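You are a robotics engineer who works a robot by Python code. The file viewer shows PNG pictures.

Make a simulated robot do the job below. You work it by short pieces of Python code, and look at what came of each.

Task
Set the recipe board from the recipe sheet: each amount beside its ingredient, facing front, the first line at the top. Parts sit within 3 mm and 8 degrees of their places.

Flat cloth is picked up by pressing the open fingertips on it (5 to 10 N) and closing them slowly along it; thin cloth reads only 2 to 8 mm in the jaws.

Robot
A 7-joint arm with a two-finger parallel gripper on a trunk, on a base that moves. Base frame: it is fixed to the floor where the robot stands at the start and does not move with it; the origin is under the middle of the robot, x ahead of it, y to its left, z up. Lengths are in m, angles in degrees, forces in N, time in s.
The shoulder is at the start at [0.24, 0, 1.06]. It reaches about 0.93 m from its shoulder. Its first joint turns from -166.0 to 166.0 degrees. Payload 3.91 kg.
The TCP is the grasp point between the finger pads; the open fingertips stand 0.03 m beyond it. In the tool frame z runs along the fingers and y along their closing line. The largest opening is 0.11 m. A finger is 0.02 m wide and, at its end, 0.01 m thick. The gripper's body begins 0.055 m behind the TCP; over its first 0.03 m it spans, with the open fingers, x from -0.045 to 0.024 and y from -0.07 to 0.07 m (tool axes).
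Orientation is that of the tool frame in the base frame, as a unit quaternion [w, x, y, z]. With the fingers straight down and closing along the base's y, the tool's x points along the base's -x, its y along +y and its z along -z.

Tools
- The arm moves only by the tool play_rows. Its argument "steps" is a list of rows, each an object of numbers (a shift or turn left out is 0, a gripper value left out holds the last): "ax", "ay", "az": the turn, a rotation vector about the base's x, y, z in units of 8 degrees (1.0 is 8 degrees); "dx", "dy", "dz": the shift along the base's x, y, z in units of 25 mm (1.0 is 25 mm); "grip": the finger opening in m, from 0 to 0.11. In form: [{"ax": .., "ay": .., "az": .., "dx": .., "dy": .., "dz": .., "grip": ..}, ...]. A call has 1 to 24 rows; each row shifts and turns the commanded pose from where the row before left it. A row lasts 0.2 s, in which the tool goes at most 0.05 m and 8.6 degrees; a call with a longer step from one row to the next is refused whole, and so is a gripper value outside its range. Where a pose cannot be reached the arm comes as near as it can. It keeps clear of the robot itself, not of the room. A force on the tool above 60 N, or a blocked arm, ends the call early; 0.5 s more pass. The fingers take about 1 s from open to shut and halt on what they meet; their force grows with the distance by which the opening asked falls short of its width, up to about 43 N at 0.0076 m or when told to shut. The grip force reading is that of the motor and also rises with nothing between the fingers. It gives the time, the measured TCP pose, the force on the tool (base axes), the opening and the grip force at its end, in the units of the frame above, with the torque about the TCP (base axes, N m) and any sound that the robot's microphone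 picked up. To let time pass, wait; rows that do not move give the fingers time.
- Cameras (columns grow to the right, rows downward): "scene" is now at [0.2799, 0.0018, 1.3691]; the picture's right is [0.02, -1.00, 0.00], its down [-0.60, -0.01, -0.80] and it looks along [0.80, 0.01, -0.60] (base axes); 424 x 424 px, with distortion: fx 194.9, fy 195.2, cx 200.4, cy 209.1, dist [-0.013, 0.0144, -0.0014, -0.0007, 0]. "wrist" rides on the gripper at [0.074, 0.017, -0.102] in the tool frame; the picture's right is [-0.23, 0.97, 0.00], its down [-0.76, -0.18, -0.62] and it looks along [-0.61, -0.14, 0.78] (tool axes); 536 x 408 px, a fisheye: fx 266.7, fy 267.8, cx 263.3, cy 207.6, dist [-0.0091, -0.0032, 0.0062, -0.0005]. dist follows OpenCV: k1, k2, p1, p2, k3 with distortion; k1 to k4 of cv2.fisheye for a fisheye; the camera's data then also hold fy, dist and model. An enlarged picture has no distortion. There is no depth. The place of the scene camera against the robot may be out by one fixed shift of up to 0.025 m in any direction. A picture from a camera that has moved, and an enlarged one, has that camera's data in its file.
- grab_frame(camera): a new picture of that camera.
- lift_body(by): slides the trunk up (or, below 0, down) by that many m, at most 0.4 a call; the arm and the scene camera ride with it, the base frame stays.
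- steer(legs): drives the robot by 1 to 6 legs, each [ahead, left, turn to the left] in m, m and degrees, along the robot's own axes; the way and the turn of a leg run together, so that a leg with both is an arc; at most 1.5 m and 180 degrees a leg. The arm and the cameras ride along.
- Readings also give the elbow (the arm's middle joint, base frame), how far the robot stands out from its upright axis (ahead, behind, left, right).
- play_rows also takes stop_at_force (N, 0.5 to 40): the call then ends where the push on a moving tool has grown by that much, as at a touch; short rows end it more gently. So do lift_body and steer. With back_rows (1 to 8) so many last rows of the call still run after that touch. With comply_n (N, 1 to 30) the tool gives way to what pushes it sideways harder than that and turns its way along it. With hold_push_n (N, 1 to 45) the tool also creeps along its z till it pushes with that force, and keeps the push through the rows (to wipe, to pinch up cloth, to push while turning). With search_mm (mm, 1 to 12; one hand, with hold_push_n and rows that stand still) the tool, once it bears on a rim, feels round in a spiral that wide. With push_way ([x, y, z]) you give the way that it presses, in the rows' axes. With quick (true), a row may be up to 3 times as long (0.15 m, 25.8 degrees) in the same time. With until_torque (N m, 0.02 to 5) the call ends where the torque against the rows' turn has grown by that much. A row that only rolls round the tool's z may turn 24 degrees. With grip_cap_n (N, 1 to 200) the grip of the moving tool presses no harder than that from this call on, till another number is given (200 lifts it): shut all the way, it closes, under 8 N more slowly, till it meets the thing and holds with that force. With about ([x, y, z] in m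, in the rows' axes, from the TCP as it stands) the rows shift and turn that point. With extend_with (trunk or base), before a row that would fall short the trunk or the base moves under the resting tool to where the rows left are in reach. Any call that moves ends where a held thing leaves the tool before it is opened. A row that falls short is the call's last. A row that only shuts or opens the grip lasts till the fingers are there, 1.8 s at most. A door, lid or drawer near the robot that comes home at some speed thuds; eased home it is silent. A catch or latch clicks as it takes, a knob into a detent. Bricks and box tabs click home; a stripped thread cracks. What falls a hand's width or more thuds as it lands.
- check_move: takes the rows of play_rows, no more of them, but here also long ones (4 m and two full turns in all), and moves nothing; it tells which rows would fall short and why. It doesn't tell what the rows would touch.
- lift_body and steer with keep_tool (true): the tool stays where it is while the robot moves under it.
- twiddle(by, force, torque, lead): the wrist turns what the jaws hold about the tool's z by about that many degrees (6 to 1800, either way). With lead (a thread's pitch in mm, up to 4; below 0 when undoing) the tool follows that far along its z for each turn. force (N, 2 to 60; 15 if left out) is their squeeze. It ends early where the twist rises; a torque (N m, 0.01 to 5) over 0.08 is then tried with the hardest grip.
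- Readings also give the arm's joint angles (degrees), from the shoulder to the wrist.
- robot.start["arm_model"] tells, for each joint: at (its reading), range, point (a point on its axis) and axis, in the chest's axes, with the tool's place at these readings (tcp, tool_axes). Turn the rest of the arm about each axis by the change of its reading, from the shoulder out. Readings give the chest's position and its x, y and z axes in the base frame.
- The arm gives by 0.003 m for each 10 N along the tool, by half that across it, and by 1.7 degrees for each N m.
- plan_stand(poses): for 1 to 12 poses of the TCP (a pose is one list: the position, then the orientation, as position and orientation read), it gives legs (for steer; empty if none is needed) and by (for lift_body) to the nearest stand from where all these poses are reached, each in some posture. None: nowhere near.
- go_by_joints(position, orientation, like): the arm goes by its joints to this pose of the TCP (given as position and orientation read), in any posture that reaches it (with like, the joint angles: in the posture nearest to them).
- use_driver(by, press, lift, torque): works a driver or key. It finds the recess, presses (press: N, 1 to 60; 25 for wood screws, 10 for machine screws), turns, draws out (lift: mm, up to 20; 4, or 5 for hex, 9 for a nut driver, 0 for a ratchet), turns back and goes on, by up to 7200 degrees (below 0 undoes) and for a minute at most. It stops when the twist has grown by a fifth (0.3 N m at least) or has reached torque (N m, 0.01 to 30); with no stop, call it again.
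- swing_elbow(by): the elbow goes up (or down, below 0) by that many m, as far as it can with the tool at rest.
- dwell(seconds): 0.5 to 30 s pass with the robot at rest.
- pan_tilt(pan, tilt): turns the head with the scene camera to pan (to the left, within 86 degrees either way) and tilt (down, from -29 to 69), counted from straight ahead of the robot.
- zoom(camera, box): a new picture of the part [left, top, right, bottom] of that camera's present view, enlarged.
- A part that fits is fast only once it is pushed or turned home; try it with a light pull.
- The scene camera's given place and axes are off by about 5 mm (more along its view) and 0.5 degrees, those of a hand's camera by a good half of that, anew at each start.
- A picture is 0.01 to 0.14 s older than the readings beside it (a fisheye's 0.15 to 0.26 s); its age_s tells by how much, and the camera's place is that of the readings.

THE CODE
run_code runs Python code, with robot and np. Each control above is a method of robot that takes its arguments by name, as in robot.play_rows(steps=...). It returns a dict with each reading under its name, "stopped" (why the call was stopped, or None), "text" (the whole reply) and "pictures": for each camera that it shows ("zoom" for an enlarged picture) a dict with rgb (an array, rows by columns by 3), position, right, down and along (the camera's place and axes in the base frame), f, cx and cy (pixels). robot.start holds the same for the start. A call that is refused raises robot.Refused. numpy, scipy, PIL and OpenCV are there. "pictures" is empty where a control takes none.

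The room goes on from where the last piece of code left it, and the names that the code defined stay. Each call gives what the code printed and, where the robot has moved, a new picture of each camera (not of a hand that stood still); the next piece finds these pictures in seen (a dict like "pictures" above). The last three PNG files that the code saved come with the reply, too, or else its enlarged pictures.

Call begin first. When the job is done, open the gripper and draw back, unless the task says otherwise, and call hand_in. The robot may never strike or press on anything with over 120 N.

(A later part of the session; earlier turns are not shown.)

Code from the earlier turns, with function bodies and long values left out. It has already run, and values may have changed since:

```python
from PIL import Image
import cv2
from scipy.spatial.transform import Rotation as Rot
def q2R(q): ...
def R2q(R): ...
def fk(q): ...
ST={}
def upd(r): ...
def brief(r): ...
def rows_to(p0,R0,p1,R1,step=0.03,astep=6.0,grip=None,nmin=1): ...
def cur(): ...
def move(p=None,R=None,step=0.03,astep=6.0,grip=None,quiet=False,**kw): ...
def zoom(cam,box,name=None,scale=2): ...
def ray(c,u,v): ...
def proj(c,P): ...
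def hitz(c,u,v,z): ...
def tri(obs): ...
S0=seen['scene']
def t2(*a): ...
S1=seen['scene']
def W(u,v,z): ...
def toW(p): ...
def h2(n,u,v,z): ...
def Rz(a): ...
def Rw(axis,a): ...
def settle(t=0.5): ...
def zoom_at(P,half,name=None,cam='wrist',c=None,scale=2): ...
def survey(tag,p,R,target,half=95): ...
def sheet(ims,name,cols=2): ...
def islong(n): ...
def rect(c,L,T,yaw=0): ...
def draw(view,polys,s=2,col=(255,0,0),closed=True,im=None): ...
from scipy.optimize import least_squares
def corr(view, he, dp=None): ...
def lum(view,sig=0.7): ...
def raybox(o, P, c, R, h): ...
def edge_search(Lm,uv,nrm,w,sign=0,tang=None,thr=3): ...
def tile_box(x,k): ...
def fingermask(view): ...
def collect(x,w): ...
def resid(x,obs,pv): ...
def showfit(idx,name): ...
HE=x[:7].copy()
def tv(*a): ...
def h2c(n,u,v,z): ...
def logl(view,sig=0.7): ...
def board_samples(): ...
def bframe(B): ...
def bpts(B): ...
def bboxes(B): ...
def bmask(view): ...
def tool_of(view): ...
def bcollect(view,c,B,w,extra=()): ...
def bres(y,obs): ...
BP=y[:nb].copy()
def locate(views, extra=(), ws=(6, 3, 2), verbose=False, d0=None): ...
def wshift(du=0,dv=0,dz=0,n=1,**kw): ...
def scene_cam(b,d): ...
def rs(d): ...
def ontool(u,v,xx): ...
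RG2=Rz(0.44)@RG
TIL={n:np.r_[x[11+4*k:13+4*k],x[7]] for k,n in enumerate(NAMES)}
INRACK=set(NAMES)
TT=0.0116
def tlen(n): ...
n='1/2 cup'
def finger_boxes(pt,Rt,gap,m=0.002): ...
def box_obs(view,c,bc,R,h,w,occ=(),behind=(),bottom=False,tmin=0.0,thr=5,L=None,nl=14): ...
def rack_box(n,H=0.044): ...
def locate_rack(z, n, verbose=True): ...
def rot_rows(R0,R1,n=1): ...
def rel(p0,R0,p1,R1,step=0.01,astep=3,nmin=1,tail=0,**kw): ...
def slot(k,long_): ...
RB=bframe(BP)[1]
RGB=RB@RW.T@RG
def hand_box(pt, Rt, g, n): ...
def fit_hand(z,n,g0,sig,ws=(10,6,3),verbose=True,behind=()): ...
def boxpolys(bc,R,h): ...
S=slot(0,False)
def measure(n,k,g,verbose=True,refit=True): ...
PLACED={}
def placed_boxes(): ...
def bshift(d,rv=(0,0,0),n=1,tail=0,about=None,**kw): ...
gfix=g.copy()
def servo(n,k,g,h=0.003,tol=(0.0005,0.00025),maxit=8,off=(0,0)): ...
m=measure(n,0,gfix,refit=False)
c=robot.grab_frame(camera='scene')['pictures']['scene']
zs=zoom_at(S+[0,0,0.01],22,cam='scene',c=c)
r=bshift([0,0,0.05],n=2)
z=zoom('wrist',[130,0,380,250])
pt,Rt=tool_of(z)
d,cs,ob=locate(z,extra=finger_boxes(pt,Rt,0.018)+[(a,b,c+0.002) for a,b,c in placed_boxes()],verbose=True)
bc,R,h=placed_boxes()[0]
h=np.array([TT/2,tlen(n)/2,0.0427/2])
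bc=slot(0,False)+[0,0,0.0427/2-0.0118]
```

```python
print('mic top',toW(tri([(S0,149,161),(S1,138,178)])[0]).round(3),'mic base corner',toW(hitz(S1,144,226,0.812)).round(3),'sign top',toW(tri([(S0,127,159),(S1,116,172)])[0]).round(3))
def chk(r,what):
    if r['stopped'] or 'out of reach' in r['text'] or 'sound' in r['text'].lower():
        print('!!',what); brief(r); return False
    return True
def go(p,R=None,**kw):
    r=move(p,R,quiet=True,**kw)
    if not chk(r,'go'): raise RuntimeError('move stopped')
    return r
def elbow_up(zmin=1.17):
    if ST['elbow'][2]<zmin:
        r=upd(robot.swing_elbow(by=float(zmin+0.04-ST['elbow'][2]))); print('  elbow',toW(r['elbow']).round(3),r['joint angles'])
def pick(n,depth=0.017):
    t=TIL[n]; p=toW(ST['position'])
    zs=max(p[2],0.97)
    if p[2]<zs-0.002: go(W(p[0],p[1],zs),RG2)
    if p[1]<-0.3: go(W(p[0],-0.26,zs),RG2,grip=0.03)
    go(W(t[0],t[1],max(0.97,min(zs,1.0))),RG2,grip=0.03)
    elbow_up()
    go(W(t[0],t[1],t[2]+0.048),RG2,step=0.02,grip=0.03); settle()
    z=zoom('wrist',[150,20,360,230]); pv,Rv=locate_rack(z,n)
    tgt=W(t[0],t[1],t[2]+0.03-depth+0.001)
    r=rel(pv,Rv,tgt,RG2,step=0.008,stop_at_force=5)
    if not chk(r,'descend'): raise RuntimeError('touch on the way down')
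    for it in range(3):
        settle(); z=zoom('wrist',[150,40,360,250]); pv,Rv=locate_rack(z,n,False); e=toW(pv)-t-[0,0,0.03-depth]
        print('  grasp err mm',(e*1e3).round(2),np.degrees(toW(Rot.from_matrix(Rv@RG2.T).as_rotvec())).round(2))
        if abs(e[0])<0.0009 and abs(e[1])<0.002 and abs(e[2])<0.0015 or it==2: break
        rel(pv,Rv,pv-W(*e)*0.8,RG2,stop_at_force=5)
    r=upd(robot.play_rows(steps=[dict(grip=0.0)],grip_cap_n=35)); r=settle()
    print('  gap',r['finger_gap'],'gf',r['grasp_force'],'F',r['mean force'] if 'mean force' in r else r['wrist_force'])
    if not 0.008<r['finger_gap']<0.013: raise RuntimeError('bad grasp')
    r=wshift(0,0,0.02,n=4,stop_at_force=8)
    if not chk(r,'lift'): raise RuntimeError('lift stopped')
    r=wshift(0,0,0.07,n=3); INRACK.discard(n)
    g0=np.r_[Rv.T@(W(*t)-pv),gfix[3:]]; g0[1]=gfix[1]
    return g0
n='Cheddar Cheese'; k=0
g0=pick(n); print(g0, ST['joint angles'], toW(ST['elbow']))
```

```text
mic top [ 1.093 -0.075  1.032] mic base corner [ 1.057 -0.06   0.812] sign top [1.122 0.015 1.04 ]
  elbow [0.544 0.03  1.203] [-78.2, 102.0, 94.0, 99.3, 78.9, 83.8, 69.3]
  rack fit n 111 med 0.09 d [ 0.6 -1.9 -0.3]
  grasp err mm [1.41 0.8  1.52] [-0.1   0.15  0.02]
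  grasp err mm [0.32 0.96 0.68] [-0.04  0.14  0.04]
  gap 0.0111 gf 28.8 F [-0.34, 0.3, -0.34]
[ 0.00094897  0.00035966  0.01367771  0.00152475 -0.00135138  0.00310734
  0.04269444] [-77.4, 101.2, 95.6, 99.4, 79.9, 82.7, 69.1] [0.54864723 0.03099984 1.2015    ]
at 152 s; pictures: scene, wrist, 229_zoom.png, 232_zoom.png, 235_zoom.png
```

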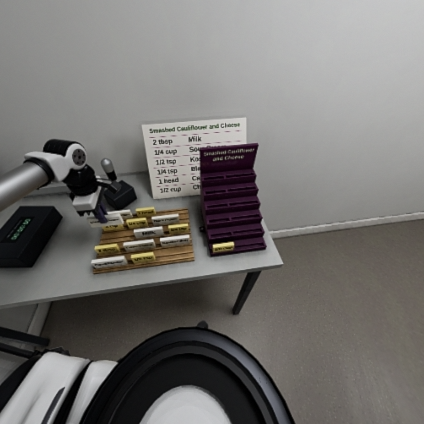

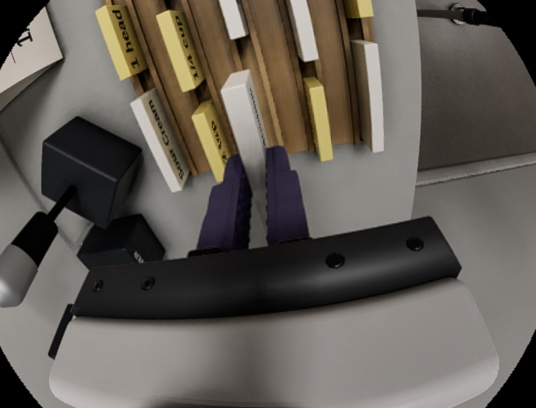

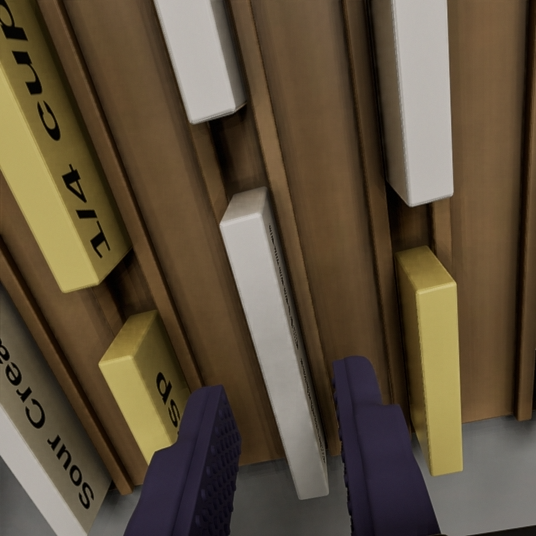

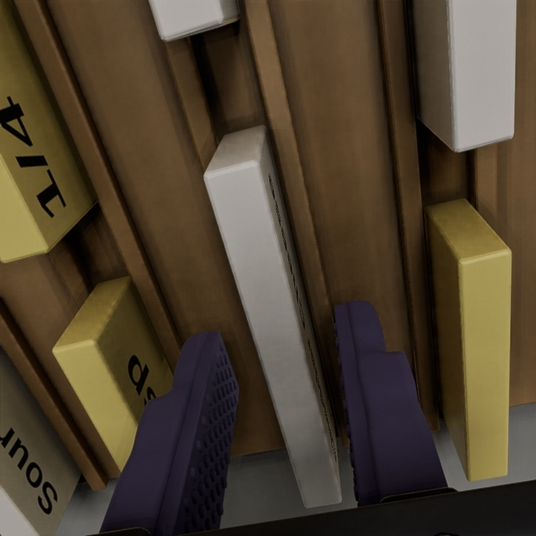

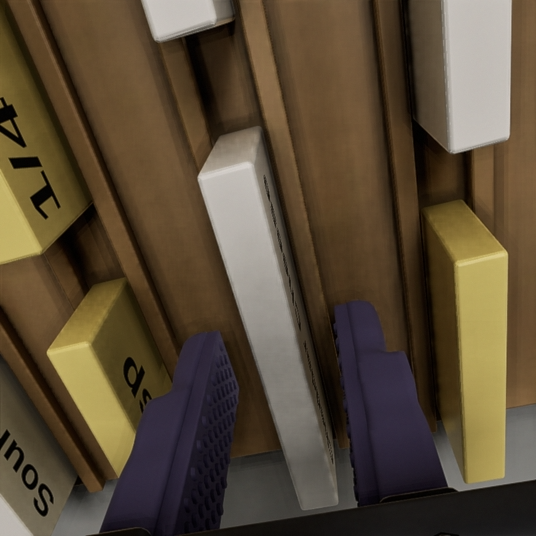

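```python
def fit_hand(z,n,g0,sig,ws=(10,6,3),verbose=True,behind=(),gp=None):
    c=corr(z,HE); pt,Rt=tool_of(z); g=g0.copy(); occ=finger_boxes(pt,Rt,0.012,0.001)
    if gp is None: gp=g0
    for w in ws:
        loc,uv,nr=box_obs(z,c,*hand_box(pt,Rt,g,n),w,occ,behind,bottom=True,nl=30)
        keep=loc[:,1]*tlen(n)/2<-0.012; loc,uv,nr=loc[keep],uv[keep],nr[keep]
        def res(g):
            bc,R,h=hand_box(pt,Rt,g,n)
            return np.r_[np.sum((proj(c,bc+(loc*h)@R.T)-uv)*nr,1),(g-gp)/sig*0.5]
        s=least_squares(res,g,loss='soft_l1',f_scale=0.5,x_scale=1e-3); g=s.x
    if verbose: print('  hand fit n',len(loc),'med',np.median(np.abs(s.fun[:-7])).round(2),'top',(g[:3]*1e3).round(2),'rot',np.degrees(g[3:6]).round(2))
    return g,(loc,uv)
HSIG=np.array([1e-3,5e-4,4e-4,.004,.006,.003,1e-5])
VB=0.0004   # measured v of a centred tile
def measure(n,k,g,verbose=True,refit=False):
    za=zoom('wrist',[130,0,380,250])
    if refit: g,_=fit_hand(za,n,g,HSIG,ws=(6,3),verbose=verbose,behind=placed_boxes())
    pt,Rt=tool_of(za); hb=hand_box(pt,Rt,g,n)
    d,cs,ob=locate(za,extra=[(hb[0],hb[1],hb[2]+0.002)]+finger_boxes(pt,Rt,0.012)+[(a,b,c+0.002) for a,b,c in placed_boxes()],verbose=verbose)
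    Rd=Rot.from_rotvec(d[3:]).as_matrix(); c0=corr(za,HE)['position']
    pv=c0+d[:3]+Rd@(pt-c0); Rv=Rd@Rt
    bc,R,h=hand_box(pv,Rv,g,n); bot=bc-R[:,2]*h[2]; S=slot(k,islong(n))
    cr=bot-R[:,1]*h[1]; cl=bot+R[:,1]*h[1]
    e=RB.T@(bot-S)-[0,VB,0]; eR=RB.T@(cr-S)+[0,h[1]-VB,0]; eL=RB.T@(cl-S)-[0,h[1]+VB,0]
    er=np.degrees(Rot.from_matrix(RB.T@R).as_rotvec())
    print('  right',(eR*1e3).round(1),'left',(eL*1e3).round(1),'rot',er.round(2),'n',len(ob[0][0]))
    return dict(e=e,eR=eR,eL=eL,er=er,pv=pv,Rv=Rv,g=g,z=za,bot=bot,R=R,cr=cr,cam=cs[0],ob=ob[0],box=(bc,R,h))
def show(m,name='a.png'):
    im=cv2.resize(np.clip(m['z']['rgb']*1.4,0,255).astype(np.uint8),None,fx=2,fy=2,interpolation=cv2.INTER_CUBIC)
    draw(m['cam'],boxpolys(*m['box']),im=im)
    for p in proj(m['cam'],bpts(BP)[m['ob'][0]]): cv2.circle(im,tuple(np.round((p+.5)*2-.5).astype(int)),2,(0,255,0),-1)
    Image.fromarray(im).save(name)
def tilt_of(n): return np.degrees(0.005/tlen(n))
def carry(n,k,g0):
    S=slot(k,islong(n)); Sw=toW(S); p=toW(ST['position']); L=g0[2]+g0[6]
    zs=max(Sw[2]+0.031+L+0.02,p[2]); ub=0.02 if k==5 else 0
    if zs>p[2]+0.002: go(W(p[0],p[1],zs),RGB)
    go(W(Sw[0]-ub,min(p[1],-0.26),zs),RGB)
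    go(W(Sw[0]-ub,Sw[1],zs),RGB)
    if ub: 
        r=move(W(Sw[0],Sw[1],zs),RGB,step=0.005,quiet=True,stop_at_force=4)
        if not chk(r,'to header'): raise RuntimeError('touch')
    r=move(S+[0,0,L+0.018],RGB,step=0.01,quiet=True,**(dict(stop_at_force=4) if k==5 else {}))
    if not chk(r,'to hover'): raise RuntimeError('touch')
    settle()
    z2=zoom('wrist',[180,45,350,215])
    g,_=fit_hand(z2,n,g0,HSIG,behind=placed_boxes())
    return g
def align(n,k,g,h=0.003,vin=0.0012):
    th=tilt_of(n); m=measure(n,k,g)
    for it in range(4):
        e=m['eR']-[0,vin,h]; er=m['er']-[th,0,0]
        if it and abs(e[0])<0.0007 and abs(e[1])<0.0009 and abs(e[2])<0.0016 and np.abs(er).max()<0.45: break
        rv=-er if np.abs(er).max()>0.3 else np.zeros(3)
        r=bshift(-e*(1 if it==0 else 0.8),rv,n=max(1,int(np.ceil(np.linalg.norm(e)/0.005))),about=m['cr']-m['pv'],tail=2,stop_at_force=4)
        if not chk(r,'align'): raise RuntimeError('touch in align')
        m=measure(n,k,g)
    return m
g=carry(n,k,g0); m=align(n,k,g); show(m)
```

```text
hand fit n 34 med 0.07 top [ 0.6   0.24 13.7 ] rot [-0.    0.75  0.16]
  n 27 med 0.16 d(mm,W) [-0.15  1.72 -0.9 ] rot [ 0.  0. -0.] sd [0.12 0.1  0.17]
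  right [-1.7  2.4 20.6] left [-1.4  2.4 19. ] rot [-0.93  0.21 -0.18] n 27
  n 23 med 0.2 d(mm,W) [ 0.62  0.67 -1.57] rot [ 0.01  0.   -0.01] sd [0.11 0.11 0.15]
  right [0.2 1.  2.2] left [0.4 0.8 7.2] rot [ 2.87 -0.35 -0.14] n 23
at 160 s; pictures: scene, wrist, a.png
```

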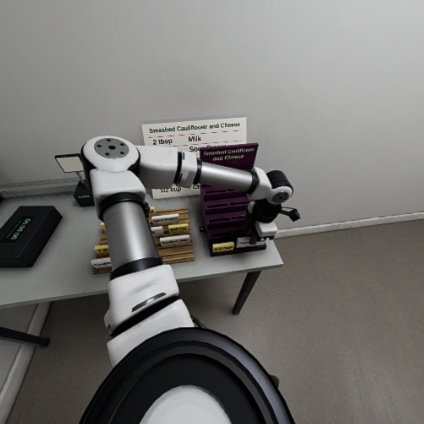

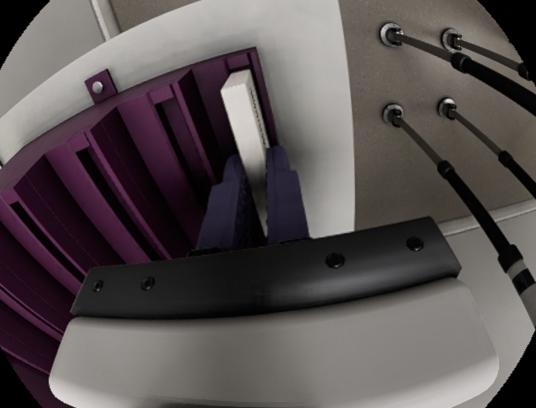

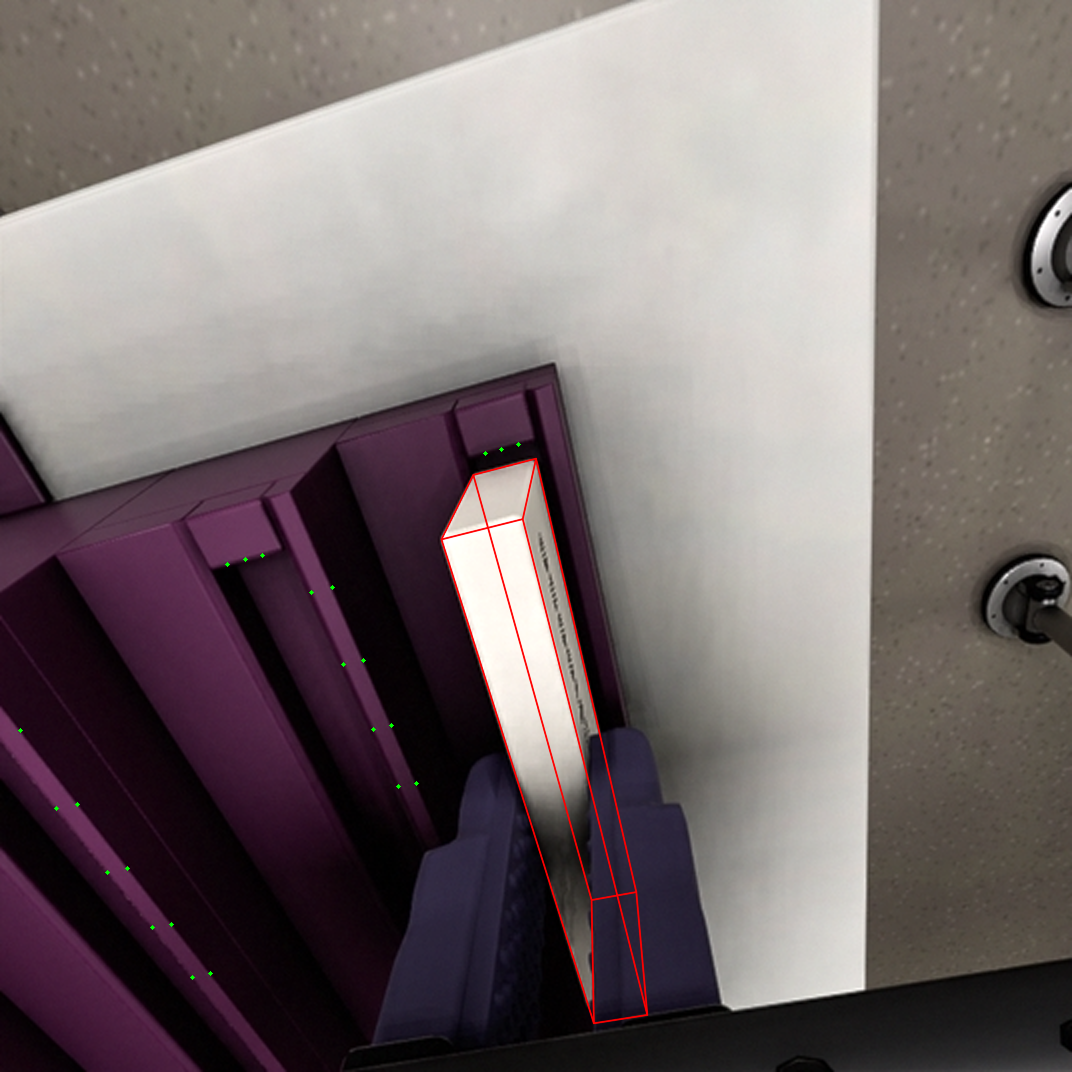

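```python
HSIG=np.array([1e-3,5e-4,4e-4,.004,.0012,.003,1e-5])
def measure(n,k,g,verbose=False,refit=False):
    za=zoom('wrist',[130,0,380,250]); zb=zoom('wrist',[20,20,240,240] if k<3 else [280,0,500,220])
    if np.abs(zb['position']-za['position']).max()>1e-6:
        for kk in('position','right','down','along'): zb[kk]=za[kk]
    if refit: g,_=fit_hand(za,n,g,HSIG,ws=(6,3),verbose=verbose,behind=placed_boxes())
    pt,Rt=tool_of(za); hb=hand_box(pt,Rt,g,n)
    d,cs,ob=locate([za,zb],extra=[(hb[0],hb[1],hb[2]+0.002)]+finger_boxes(pt,Rt,0.012)+[(a,b,c+0.002) for a,b,c in placed_boxes()],verbose=verbose)
    Rd=Rot.from_rotvec(d[3:]).as_matrix(); c0=corr(za,HE)['position']
    pv=c0+d[:3]+Rd@(pt-c0); Rv=Rd@Rt
    bc,R,h=hand_box(pv,Rv,g,n); bot=bc-R[:,2]*h[2]; S=slot(k,islong(n))
    cr=bot-R[:,1]*h[1]; cl=bot+R[:,1]*h[1]
    e=RB.T@(bot-S)-[0,VB,0]; eR=RB.T@(cr-S)+[0,h[1]-VB,0]; eL=RB.T@(cl-S)-[0,h[1]+VB,0]
    er=np.degrees(Rot.from_matrix(RB.T@R).as_rotvec())
    print('  right',(eR*1e3).round(1),'left',(eL*1e3).round(1),'rot',er.round(2),'n',len(ob[0][0]),len(ob[1][0]),'d',(toW(d[:3])*1e3).round(1))
    return dict(e=e,eR=eR,eL=eL,er=er,pv=pv,Rv=Rv,g=g,z=za,bot=bot,R=R,cr=cr,cam=cs[0],ob=ob[0],box=(bc,R,h))
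z2=zoom('wrist',[180,45,350,215]); g,_=fit_hand(z2,n,g0,HSIG,behind=placed_boxes())
m=measure(n,k,g,verbose=True)
def FB(r): return (RB.T@np.array(r.get('mean force',r['wrist_force']))).round(1)
r=bshift([0,0,-0.003-m['eR'][2]],n=4,tail=2,stop_at_force=4); print(r['stopped'],FB(r)); m=measure(n,k,g)
if m['eR'][2]<-0.0015:
    r=bshift([0,-m['eR'][1]-0.002,0],n=5,tail=2,stop_at_force=2); print(r['stopped'],FB(r)); r=settle(); print(FB(r)); m=measure(n,k,g)
show(m)
```

```text
hand fit n 34 med 0.18 top [ 0.8   0.22 13.61] rot [-0.    0.39  0.18]
  n 57 med 0.25 d(mm,W) [ 0.65  0.68 -1.68] rot [ 0.03  0.01 -0.07] sd [0.13 0.13 0.13]
  right [0.2 1.1 1.9] left [0.6 0.9 7.5] rot [ 3.25 -0.35 -0.22] n 23 34 d [ 0.6  0.7 -1.7]
None [ 0.1 -0.1 -0.7]
  right [ 0.6  0.9 -2.8] left [0.8 0.8 2.8] rot [ 3.22 -0.33 -0.14] n 26 38 d [ 0.4 -0.7 -1.9]
stopped in row 7: the force on the tool changed by as much as was asked; the commanded pose now lies on the row's line, as far along as the tool got [0.4 1.  0. ]
[-0.   1.2 -0.1]
  right [ 1.1 -1.1 -1.9] left [ 1.4 -1.3  3.7] rot [ 3.21 -0.34 -0.17] n 24 34 d [ 0.3  0.4 -0.5]
at 164 s; pictures: scene, wrist, a.png
```

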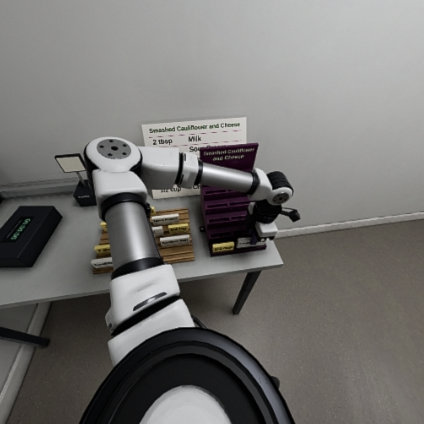

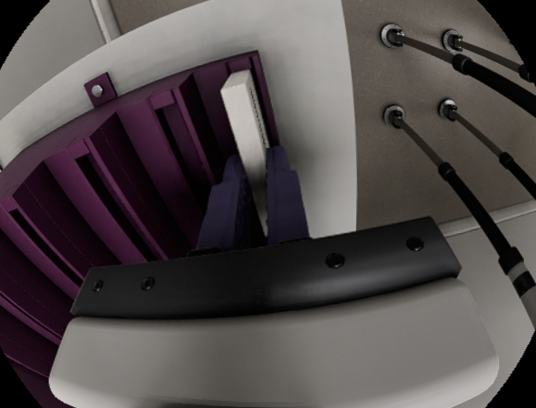

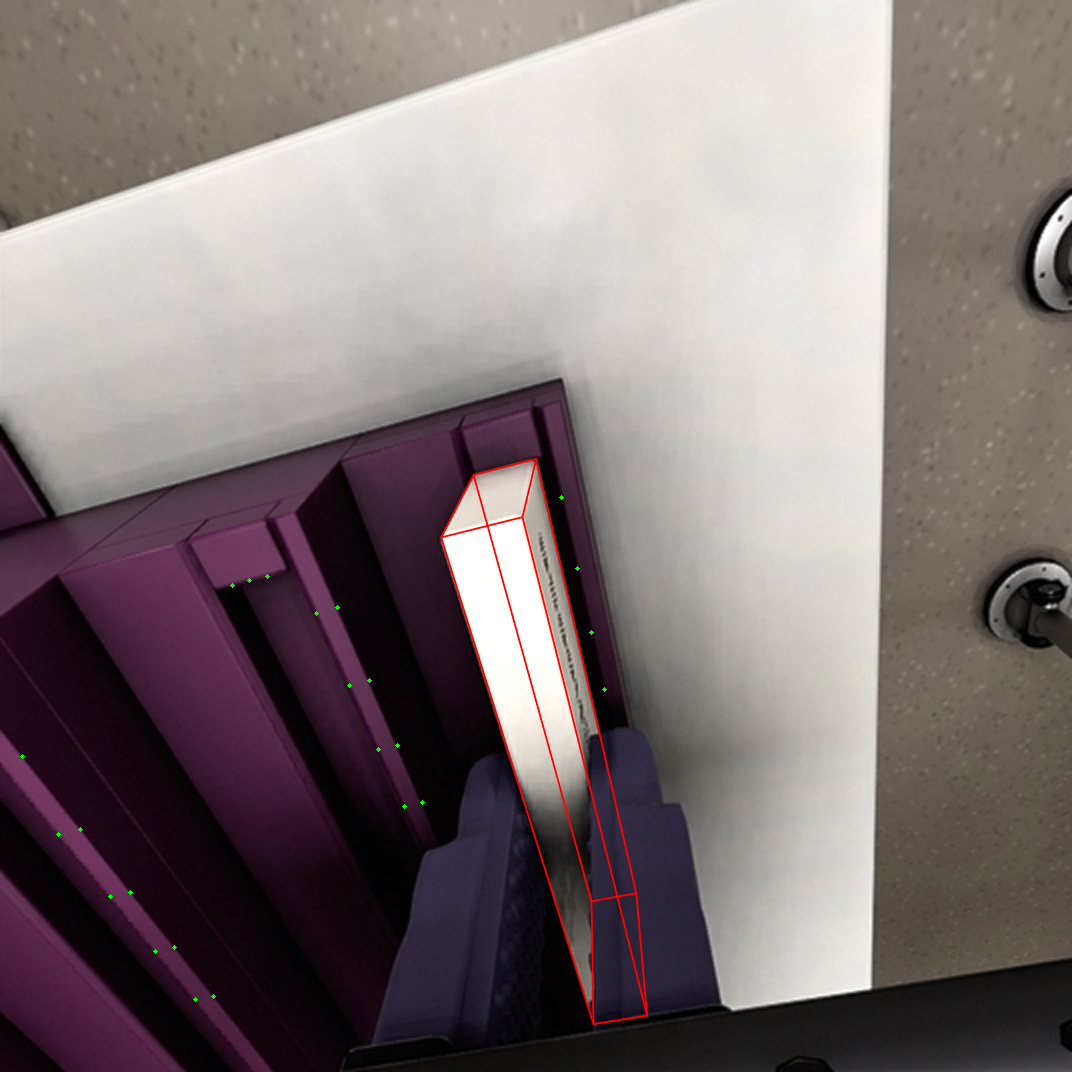

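```python
r=bshift([-0.0006,0,-0.002],[-m['er'][0]+0.3,0,0],n=6,about=m['cr']-m['pv'],tail=2,stop_at_force=5); print(r['stopped'],FB(r)); m=measure(n,k,g)
if m['eL'][2]<-0.0015:
    r=bshift([0,0.0004,-0.012-m['e'][2]-0.002],n=8,tail=2,stop_at_force=6); print(r['stopped'],FB(r)); r=settle(); print(FB(r)); m=measure(n,k,g)
show(m)
```

```text
None [0.7 2.4 1. ]
  right [-0.3 -0.6 -3.7] left [-0.4 -0.6 -2.8] rot [ 0.53 -0.28  0.05] n 23 35 d [-0.9  0.1 -0.7]
None [-0.1  0.7  4.3]
[-0.2  0.7  4.6]
  right [  0.4  -0.7 -12. ] left [  0.6  -0.7 -11.8] rot [ 0.12 -0.37 -0.09] n 15 26 d [ 0.4  0.5 -0.7]
at 169 s; pictures: scene, wrist, a.png
```

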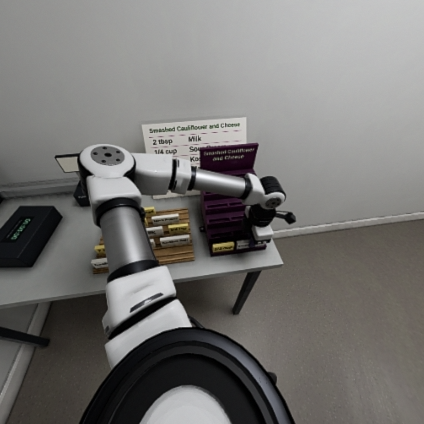

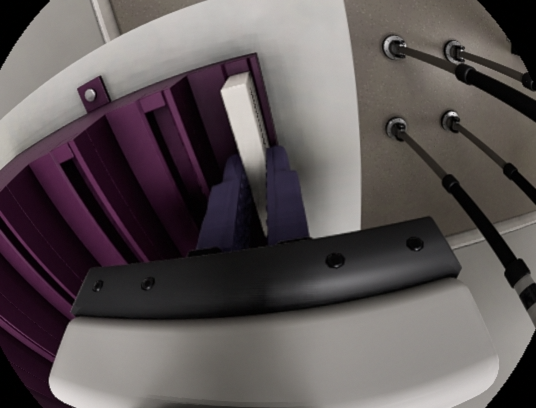

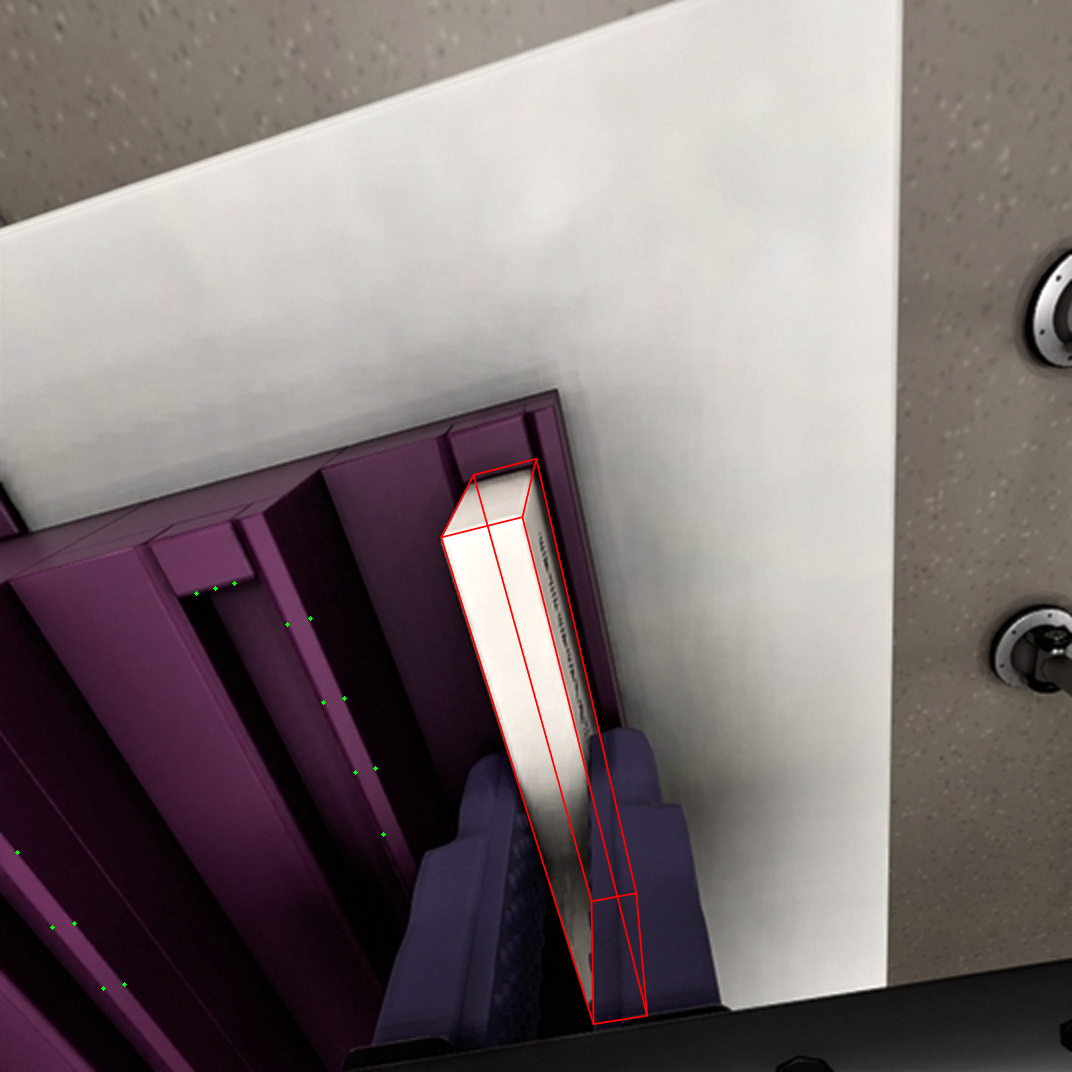

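```python
def release(n,k):
    r=upd(robot.play_rows(steps=[dict(grip=0.017),{},{}]))
    if not chk(r,'open'): raise RuntimeError('open')
    r=bshift([0,0,0.025],n=5,stop_at_force=5)
    if not chk(r,'rise'): raise RuntimeError('rise')
    PLACED[n]=k
    r=bshift([-0.015 if k==5 else 0,0,0.04],n=3); chk(r,'rise2')
def insert(n,k,g,m):
    print(' dip'); r=bshift([-m['eR'][0]*0.5,0,-0.0032-m['eR'][2]],n=4,tail=2,stop_at_force=4); print('  ',bool(r['stopped']),FB(r)); m=measure(n,k,g)
    if m['eR'][2]>-0.002:
        r=bshift([-m['eR'][0]*0.7,max(0,0.001-m['eR'][1]),-0.003-m['eR'][2]],n=3,tail=2,stop_at_force=4); print('  ',bool(r['stopped']),FB(r)); m=measure(n,k,g)
    if m['eR'][2]>-0.0015: show(m); raise RuntimeError('corner not in')
    print(' slide'); r=bshift([0,-m['eR'][1]-0.0018,0],n=5,tail=2,stop_at_force=2); print('  ',bool(r['stopped']),FB(r)); m=measure(n,k,g)
    if m['eR'][1]>0.0002:
        r=bshift([0,-0.0015,0],n=3,tail=2,stop_at_force=2); print('  ',bool(r['stopped']),FB(r)); m=measure(n,k,g)
    print(' level'); r=bshift([-m['e'][0]*0.5,0,min(0,-0.0045-m['eR'][2])],[-m['er'][0]+0.3,0,0],n=6,about=m['cr']-m['pv'],tail=2,stop_at_force=5); print('  ',bool(r['stopped']),FB(r)); m=measure(n,k,g)
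    if m['eL'][2]>-0.0018 or m['eR'][2]>-0.0018: show(m); raise RuntimeError('not level in')
    print(' seat')
    for it in range(3):
        r=bshift([0,0.0004 if it==0 else 0,-0.014-m['e'][2]],[-m['er'][0] if abs(m['er'][0])>0.6 else 0,0,0],n=8 if it==0 else 4,about=m['bot']-m['pv'],tail=2,stop_at_force=6); print('  ',bool(r['stopped']),FB(r)); m=measure(n,k,g)
        if m['e'][2]<-0.0108: break
    else: show(m); raise RuntimeError('not seated')
    show(m); return m
release(n,k)
n,k='1 head',1
g0=pick(n); g=carry(n,k,g0); m=align(n,k,g); m=insert(n,k,g,m)
```

```text
rack fit n 69 med 0.15 d [-0.2 -1.  -0.7]
  grasp err mm [ 0.69 -3.48  1.56] [0.07 0.04 0.01]
  grasp err mm [ 0.21 -0.27 -0.29] [-0.02  0.08  0.1 ]
  gap 0.011 gf 29.1 F [-0.31, -0.19, 0.11]
  hand fit n 30 med 0.03 top [-0.44  0.24 12.67] rot [ 0.1  -0.07  0.12]
  right [ 2.7 -0.9 16.9] left [ 2.7 -0.9 16.9] rot [-0.07 -0.13 -0.02] n 67 135 d [-0.6  1.5 -1.5]
  right [0.7 1.6 3.3] left [0.6 1.4 8.2] rot [ 4.08 -0.08  0.01] n 56 120 d [-0.6  0.  -1.7]
 dip
   False [-0.1 -0.1 -0.4]
  right [-0.3  2.  -2.8] left [-0.3  1.8  2.1] rot [ 4.02 -0.13 -0.01] n 50 106 d [ 0.1 -0.5 -0.5]
 slide
   True [-0.4  0.7  0.2]
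  right [ 0.2 -0.3 -3.6] left [ 0.1 -0.5  1.5] rot [ 4.17 -0.17  0.01] n 50 105 d [-0.4  1.6 -1.4]
 level
   False [ 0.6  1.3 -0. ]
  right [-0.3 -0.6 -4.6] left [-0.4 -0.6 -4.4] rot [ 0.21 -0.2   0.08] n 46 111 d [ 0.  -0.5 -0.6]
 seat
   False [-0.1  0.5  4.6]
  right [  0.   -0.6 -11.7] left [ -0.1  -0.6 -11.7] rot [ 0.02 -0.22  0.11] n 43 96 d [0.1 0.3 0.2]
at 201 s; pictures: scene, wrist, a.png
```

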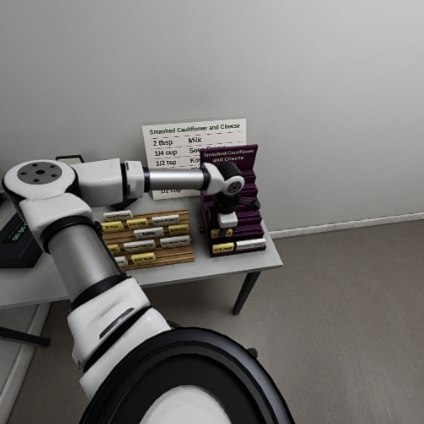

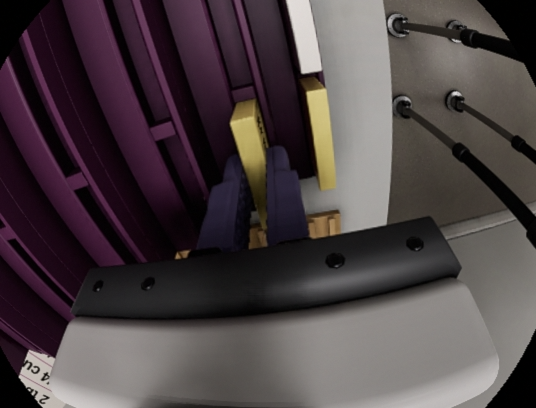

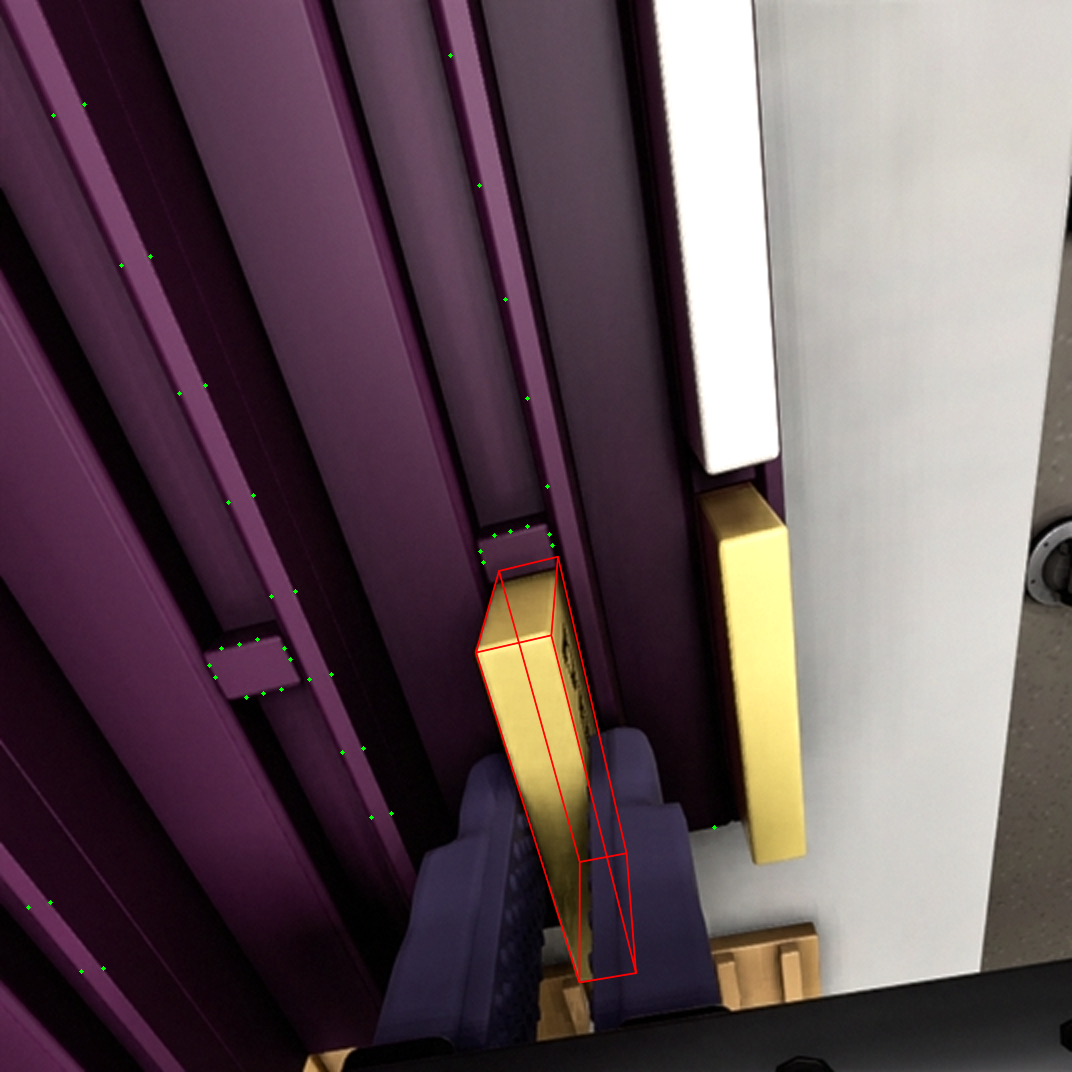

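```python
release(n,k)
n,k='Cauliflower',1
g0=pick(n); g=carry(n,k,g0); m=align(n,k,g); m=insert(n,k,g,m); print(ST['joint angles'],toW(ST['elbow']))
```

```text
rack fit n 70 med 0.15 d [ 1.  -2.   0.7]
  grasp err mm [0.68 0.47 2.47] [-0.11 -0.02 -0.33]
  grasp err mm [-0.11  0.57  1.66] [0.05 0.38 0.22]
  grasp err mm [-0.47 -0.5  -0.52] [-0.1  -0.02  0.13]
  gap 0.0113 gf 28.9 F [-0.03, -0.15, 0.01]
  hand fit n 34 med 0.11 top [-0.39  0.23 12.49] rot [ 0.07 -0.02  0.26]
  right [-0.2  0.1 17.5] left [ 0.7  0.1 17.4] rot [-0.05 -0.05 -0.5 ] n 30 42 d [-0.1  0.9  0.7]
  right [-0.6  1.6  2.1] left [-0.5  1.4  7.6] rot [ 3.18  0.25 -0.06] n 22 34 d [ 0.1  1.2 -1.8]
 dip
   False [ 0.6 -0.1 -0.7]
  right [-0.2  2.2 -2.7] left [-0.2  2.   2.9] rot [3.22 0.29 0.03] n 22 32 d [ 0.9  0.1 -1. ]
 slide
   True [-0.3  0.6  0.6]
  right [-0.1 -1.4 -1.8] left [-0.1 -1.5  3.5] rot [3.09 0.2  0.02] n 19 29 d [-1.   1.2 -1.5]
 level
   True [-0.2  4.  -0.8]
  right [-0.5 -0.4 -3.5] left [-0.5 -0.5  0.7] rot [2.43 0.46 0.01] n 19 29 d [ 0.7  0.3 -1.9]
Traceback (most recent call last):
  File "code42", line 4, in <module>
    g0=pick(n); g=carry(n,k,g0); m=align(n,k,g); m=insert(n,k,g,m); print(ST['joint angles'],toW(ST['elbow']))
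                                                   ~~~~~~^^^^^^^^^
  File "code41", line 18, in insert
    if m['eL'][2]>-0.0018 or m['eR'][2]>-0.0018: show(m); raise RuntimeError('not level in')
                                                          ^^^^^^^^^^^^^^^^^^^^^^^^^^^^^^^^^^
RuntimeError: not level in
at 231 s; pictures: scene, wrist, a.png
```

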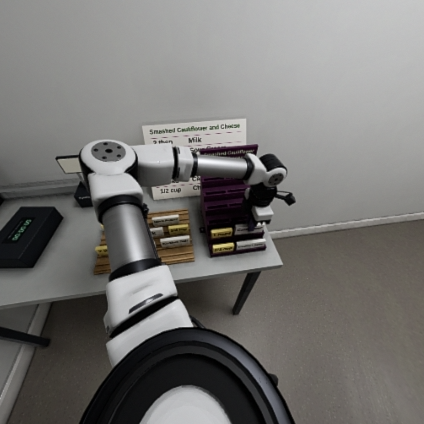

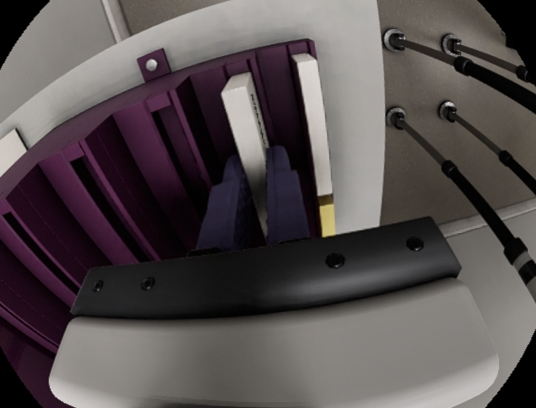

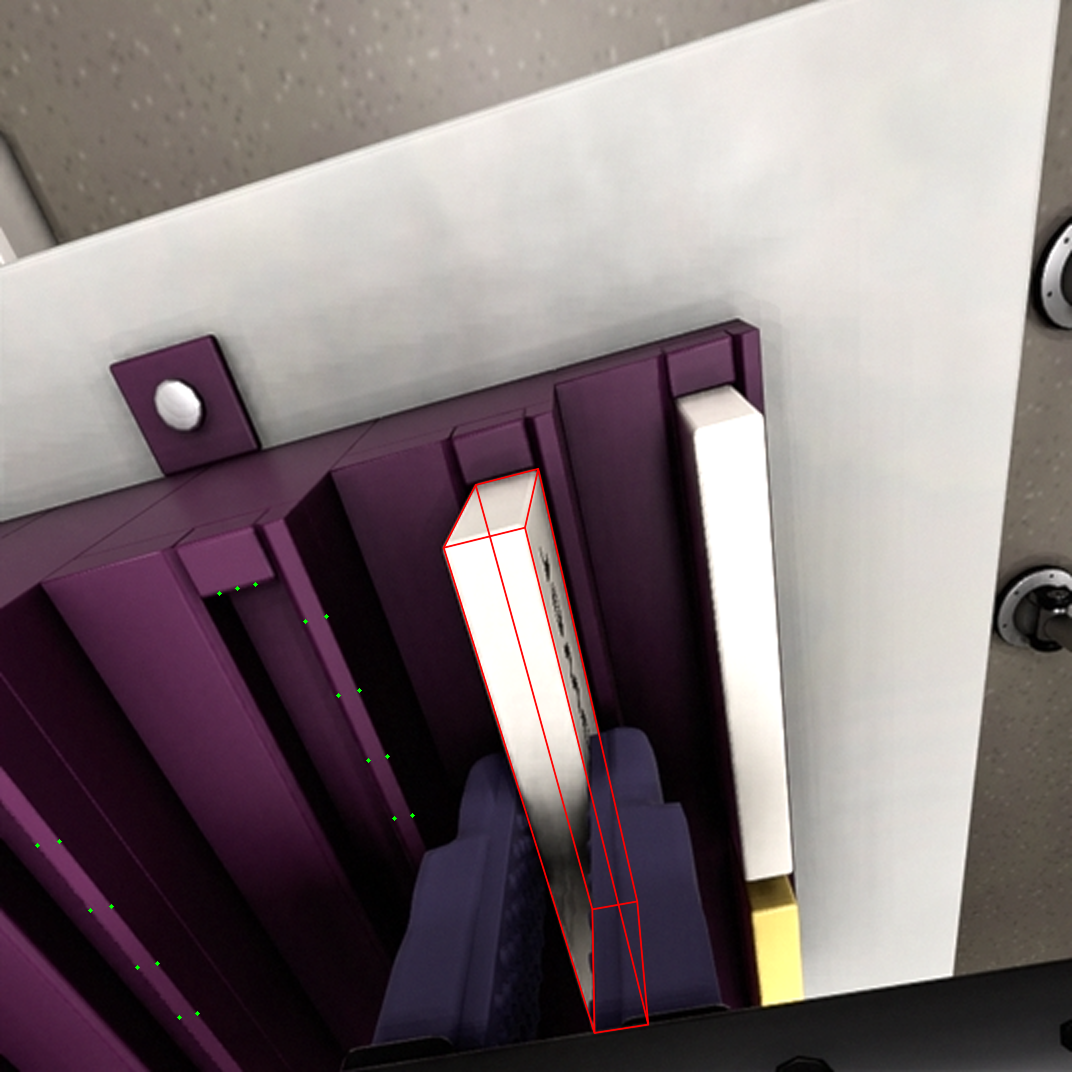

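```python
def finish(n,k,g,m):
    print(' level')
    for it in range(4):
        dv=max(0,-0.0008-m['eR'][1]) if it==0 else (0.0005 if F[1]>2.5 else -0.0005 if m['eR'][1]>0 else 0)
        r=bshift([-m['e'][0]*0.5,dv,min(0,-0.0045-m['eR'][2])],[-m['er'][0]+0.3,0,0],n=6,about=m['cr']-m['pv'],tail=2,stop_at_force=5); F=FB(r); print('  ',bool(r['stopped']),F); m=measure(n,k,g)
        if m['eL'][2]<-0.0022 and m['eR'][2]<-0.0022: break
        if F[2]>3: show(m); raise RuntimeError('bears on the rim')
    else: show(m); raise RuntimeError('not level in')
    print(' seat')
    for it in range(3):
        r=bshift([0,0.0004 if F[1]>0.5 else 0,-0.014-m['e'][2]],[-m['er'][0] if abs(m['er'][0])>0.6 else 0,0,0],n=8 if it==0 else 4,about=m['bot']-m['pv'],tail=2,stop_at_force=6); F=FB(r); print('  ',bool(r['stopped']),F); m=measure(n,k,g)
        if m['e'][2]<-0.0108: break
    else: show(m); raise RuntimeError('not seated')
    show(m); return m
def insert(n,k,g,m):
    print(' dip'); r=bshift([-m['eR'][0]*0.5,0,-0.0036-m['eR'][2]],n=4,tail=2,stop_at_force=4); print('  ',bool(r['stopped']),FB(r)); m=measure(n,k,g)
    if m['eR'][2]>-0.0022:
        r=bshift([-m['eR'][0]*0.7,max(0,0.001-m['eR'][1]),-0.0035-m['eR'][2]],n=3,tail=2,stop_at_force=4); print('  ',bool(r['stopped']),FB(r)); m=measure(n,k,g)
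    if m['eR'][2]>-0.0015: show(m); raise RuntimeError('corner not in')
    print(' slide'); r=bshift([0,-m['eR'][1]-0.0014,0],n=5,tail=2,stop_at_force=2); print('  ',bool(r['stopped']),FB(r)); m=measure(n,k,g)
    if m['eR'][1]>0.0002:
        r=bshift([0,-0.0012,0],n=3,tail=2,stop_at_force=2); print('  ',bool(r['stopped']),FB(r)); m=measure(n,k,g)
    return finish(n,k,g,m)
r=bshift([0,0.0005,0],tail=2); print(FB(r)); m=measure(n,k,g)
m=finish(n,k,g,m)
```

```text
[-0.   2.6 -1.3]
  right [-0.6 -0.5 -3.1] left [-0.4 -0.5 -0.4] rot [ 1.61  0.25 -0.08] n 20 30 d [-1.1  0.9 -1. ]
 level
   False [-0.3  2.3 -0.3]
  right [-0.1 -0.6 -3.1] left [ 0.1 -0.6 -2.5] rot [ 0.37  0.56 -0.08] n 18 28 d [ 0.1 -0.3 -0.5]
 seat
   False [-0.6  5.2  3.5]
  right [ -0.2  -0.8 -12.1] left [  0.1  -0.8 -12.1] rot [-0.02  0.31 -0.15] n 17 29 d [-0.6  0.5 -0.7]
at 236 s; pictures: scene, wrist, a.png
```

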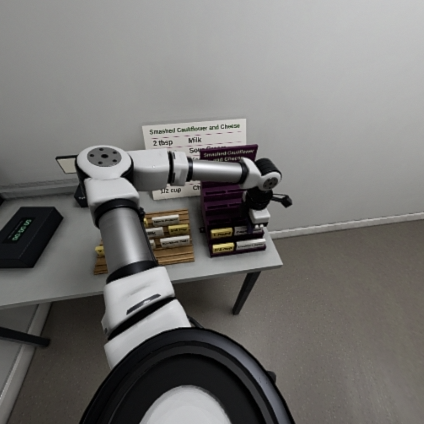

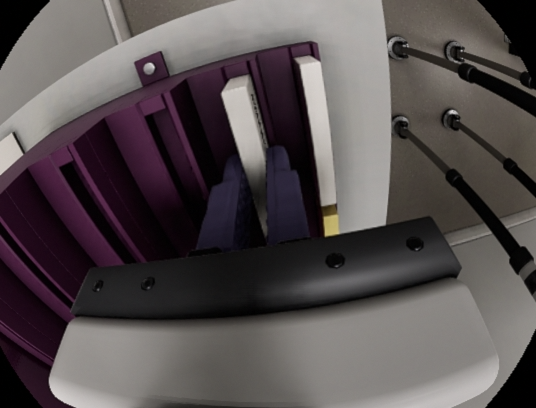

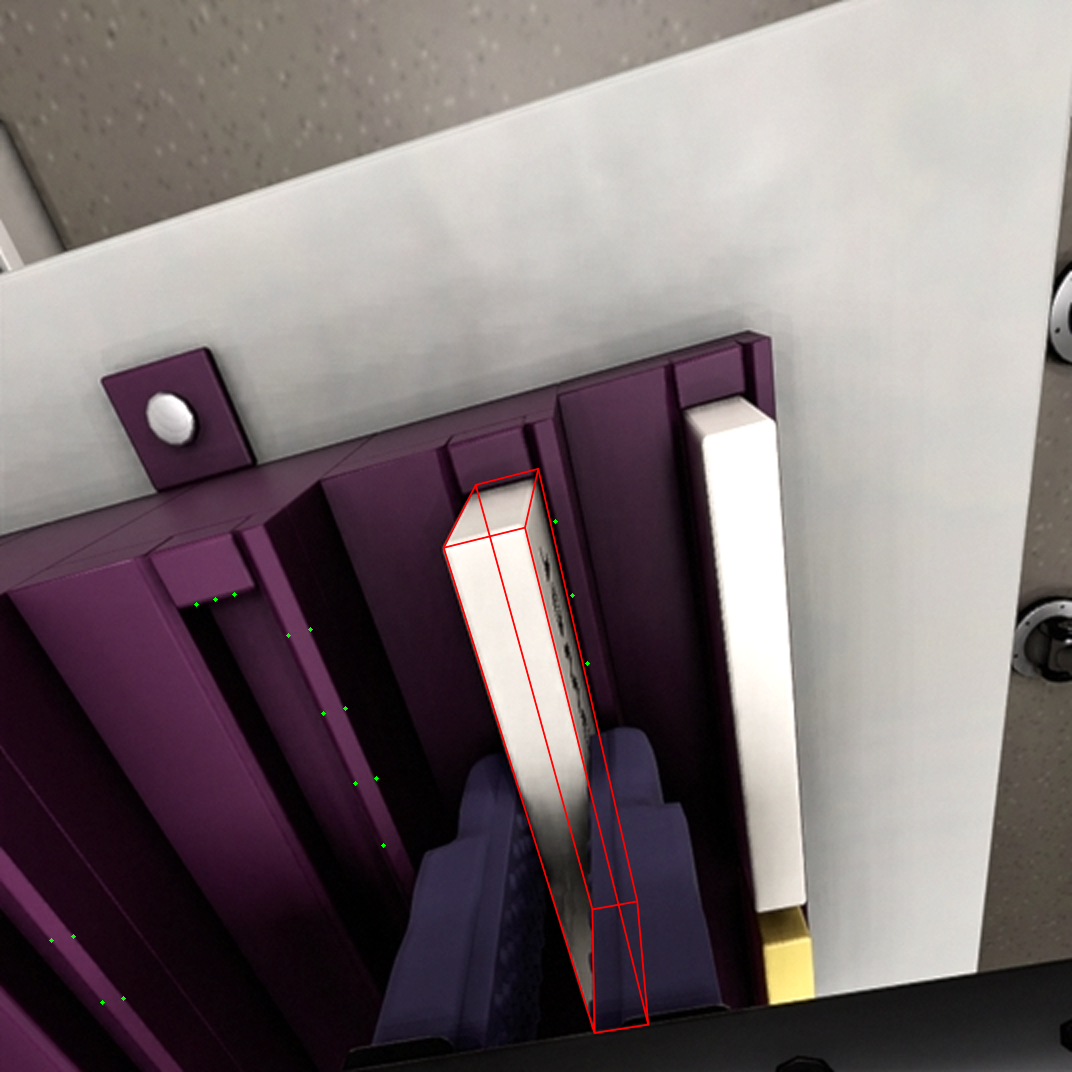

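```python
def relax():
    r=settle(); F=FB(r)
    if np.abs(F[:2]).max()>2: r=bshift([F[0]/5000,F[1]/5000,0],tail=2); print('  relaxed',F,FB(r))
def job(n_,k_,depth=0.017):
    global n,k,g0,g,m
    n,k=n_,k_; print('==',n,k)
    g0=pick(n,depth); g=carry(n,k,g0); m=align(n,k,g); m=insert(n,k,g,m); relax(); print(ST['joint angles'],toW(ST['elbow']).round(3))
relax(); release(n,k)
job('1/4 tsp',2)
```

```text
relaxed [-0.7  4.2  3.7] [-0.7  4.2  3.7]
== 1/4 tsp 2
  rack fit n 60 med 0.09 d [-0.9 -0.1 -0.5]
  grasp err mm [ 0.57 -2.16  0.54] [-0.17 -0.07  0.08]
  grasp err mm [ 1.03 -0.99  0.54] [0.33 0.39 0.12]
  grasp err mm [-0.12  0.34  0.53] [-0.3  -0.02  0.15]
  gap 0.011 gf 29.3 F [-0.11, 0.17, 0.07]
  hand fit n 30 med 0.03 top [ 0.18  0.32 13.59] rot [ 0.12 -0.09  0.13]
  right [-2.2 -0.9 19.5] left [-2.2 -0.9 19.4] rot [-0.07 -0.09 -0.04] n 78 149 d [ 0.3  0.  -0.3]
  right [-0.1  3.   3.4] left [-0.   2.9  8.3] rot [ 3.98  0.28 -0.08] n 57 116 d [-0.3  2.   0.3]
  right [-0.3  1.3  3.2] left [-0.1  1.1  8.4] rot [ 4.31  0.17 -0.1 ] n 59 119 d [-0.1 -0.2 -0.9]
 dip
   False [ 0.2 -0.1 -0.7]
  right [-0.3  1.2 -4.8] left [-0.3  1.   0.5] rot [ 4.37  0.23 -0.03] n 55 106 d [-0.7  0.2 -0.5]
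 slide
   True [ 0.1  0.7 -0.1]
  right [-0.4 -0.3 -4.3] left [-0.3 -0.5  1. ] rot [ 4.37  0.16 -0.06] n 53 97 d [-0.2 -0.8  0.1]
 level
   False [-0.1 -0.1 -0.6]
  right [ 0.2 -0.7 -3.2] left [ 0.3 -0.7 -2.8] rot [ 0.33 -0.08 -0.03] n 53 113 d [-0.1  1.3 -1. ]
 seat
   True [-0.3  0.5  0.7]
  right [ -0.4  -0.2 -11.3] left [ -0.4  -0.2 -10.9] rot [ 0.3  -0.07 -0.01] n 53 99 d [-0.1 -1.1 -1.2]
[-39.0, 101.6, 98.7, 112.6, 82.5, 77.9, 17.4] [ 0.734 -0.113  1.206]
at 271 s; pictures: scene, wrist, a.png
```

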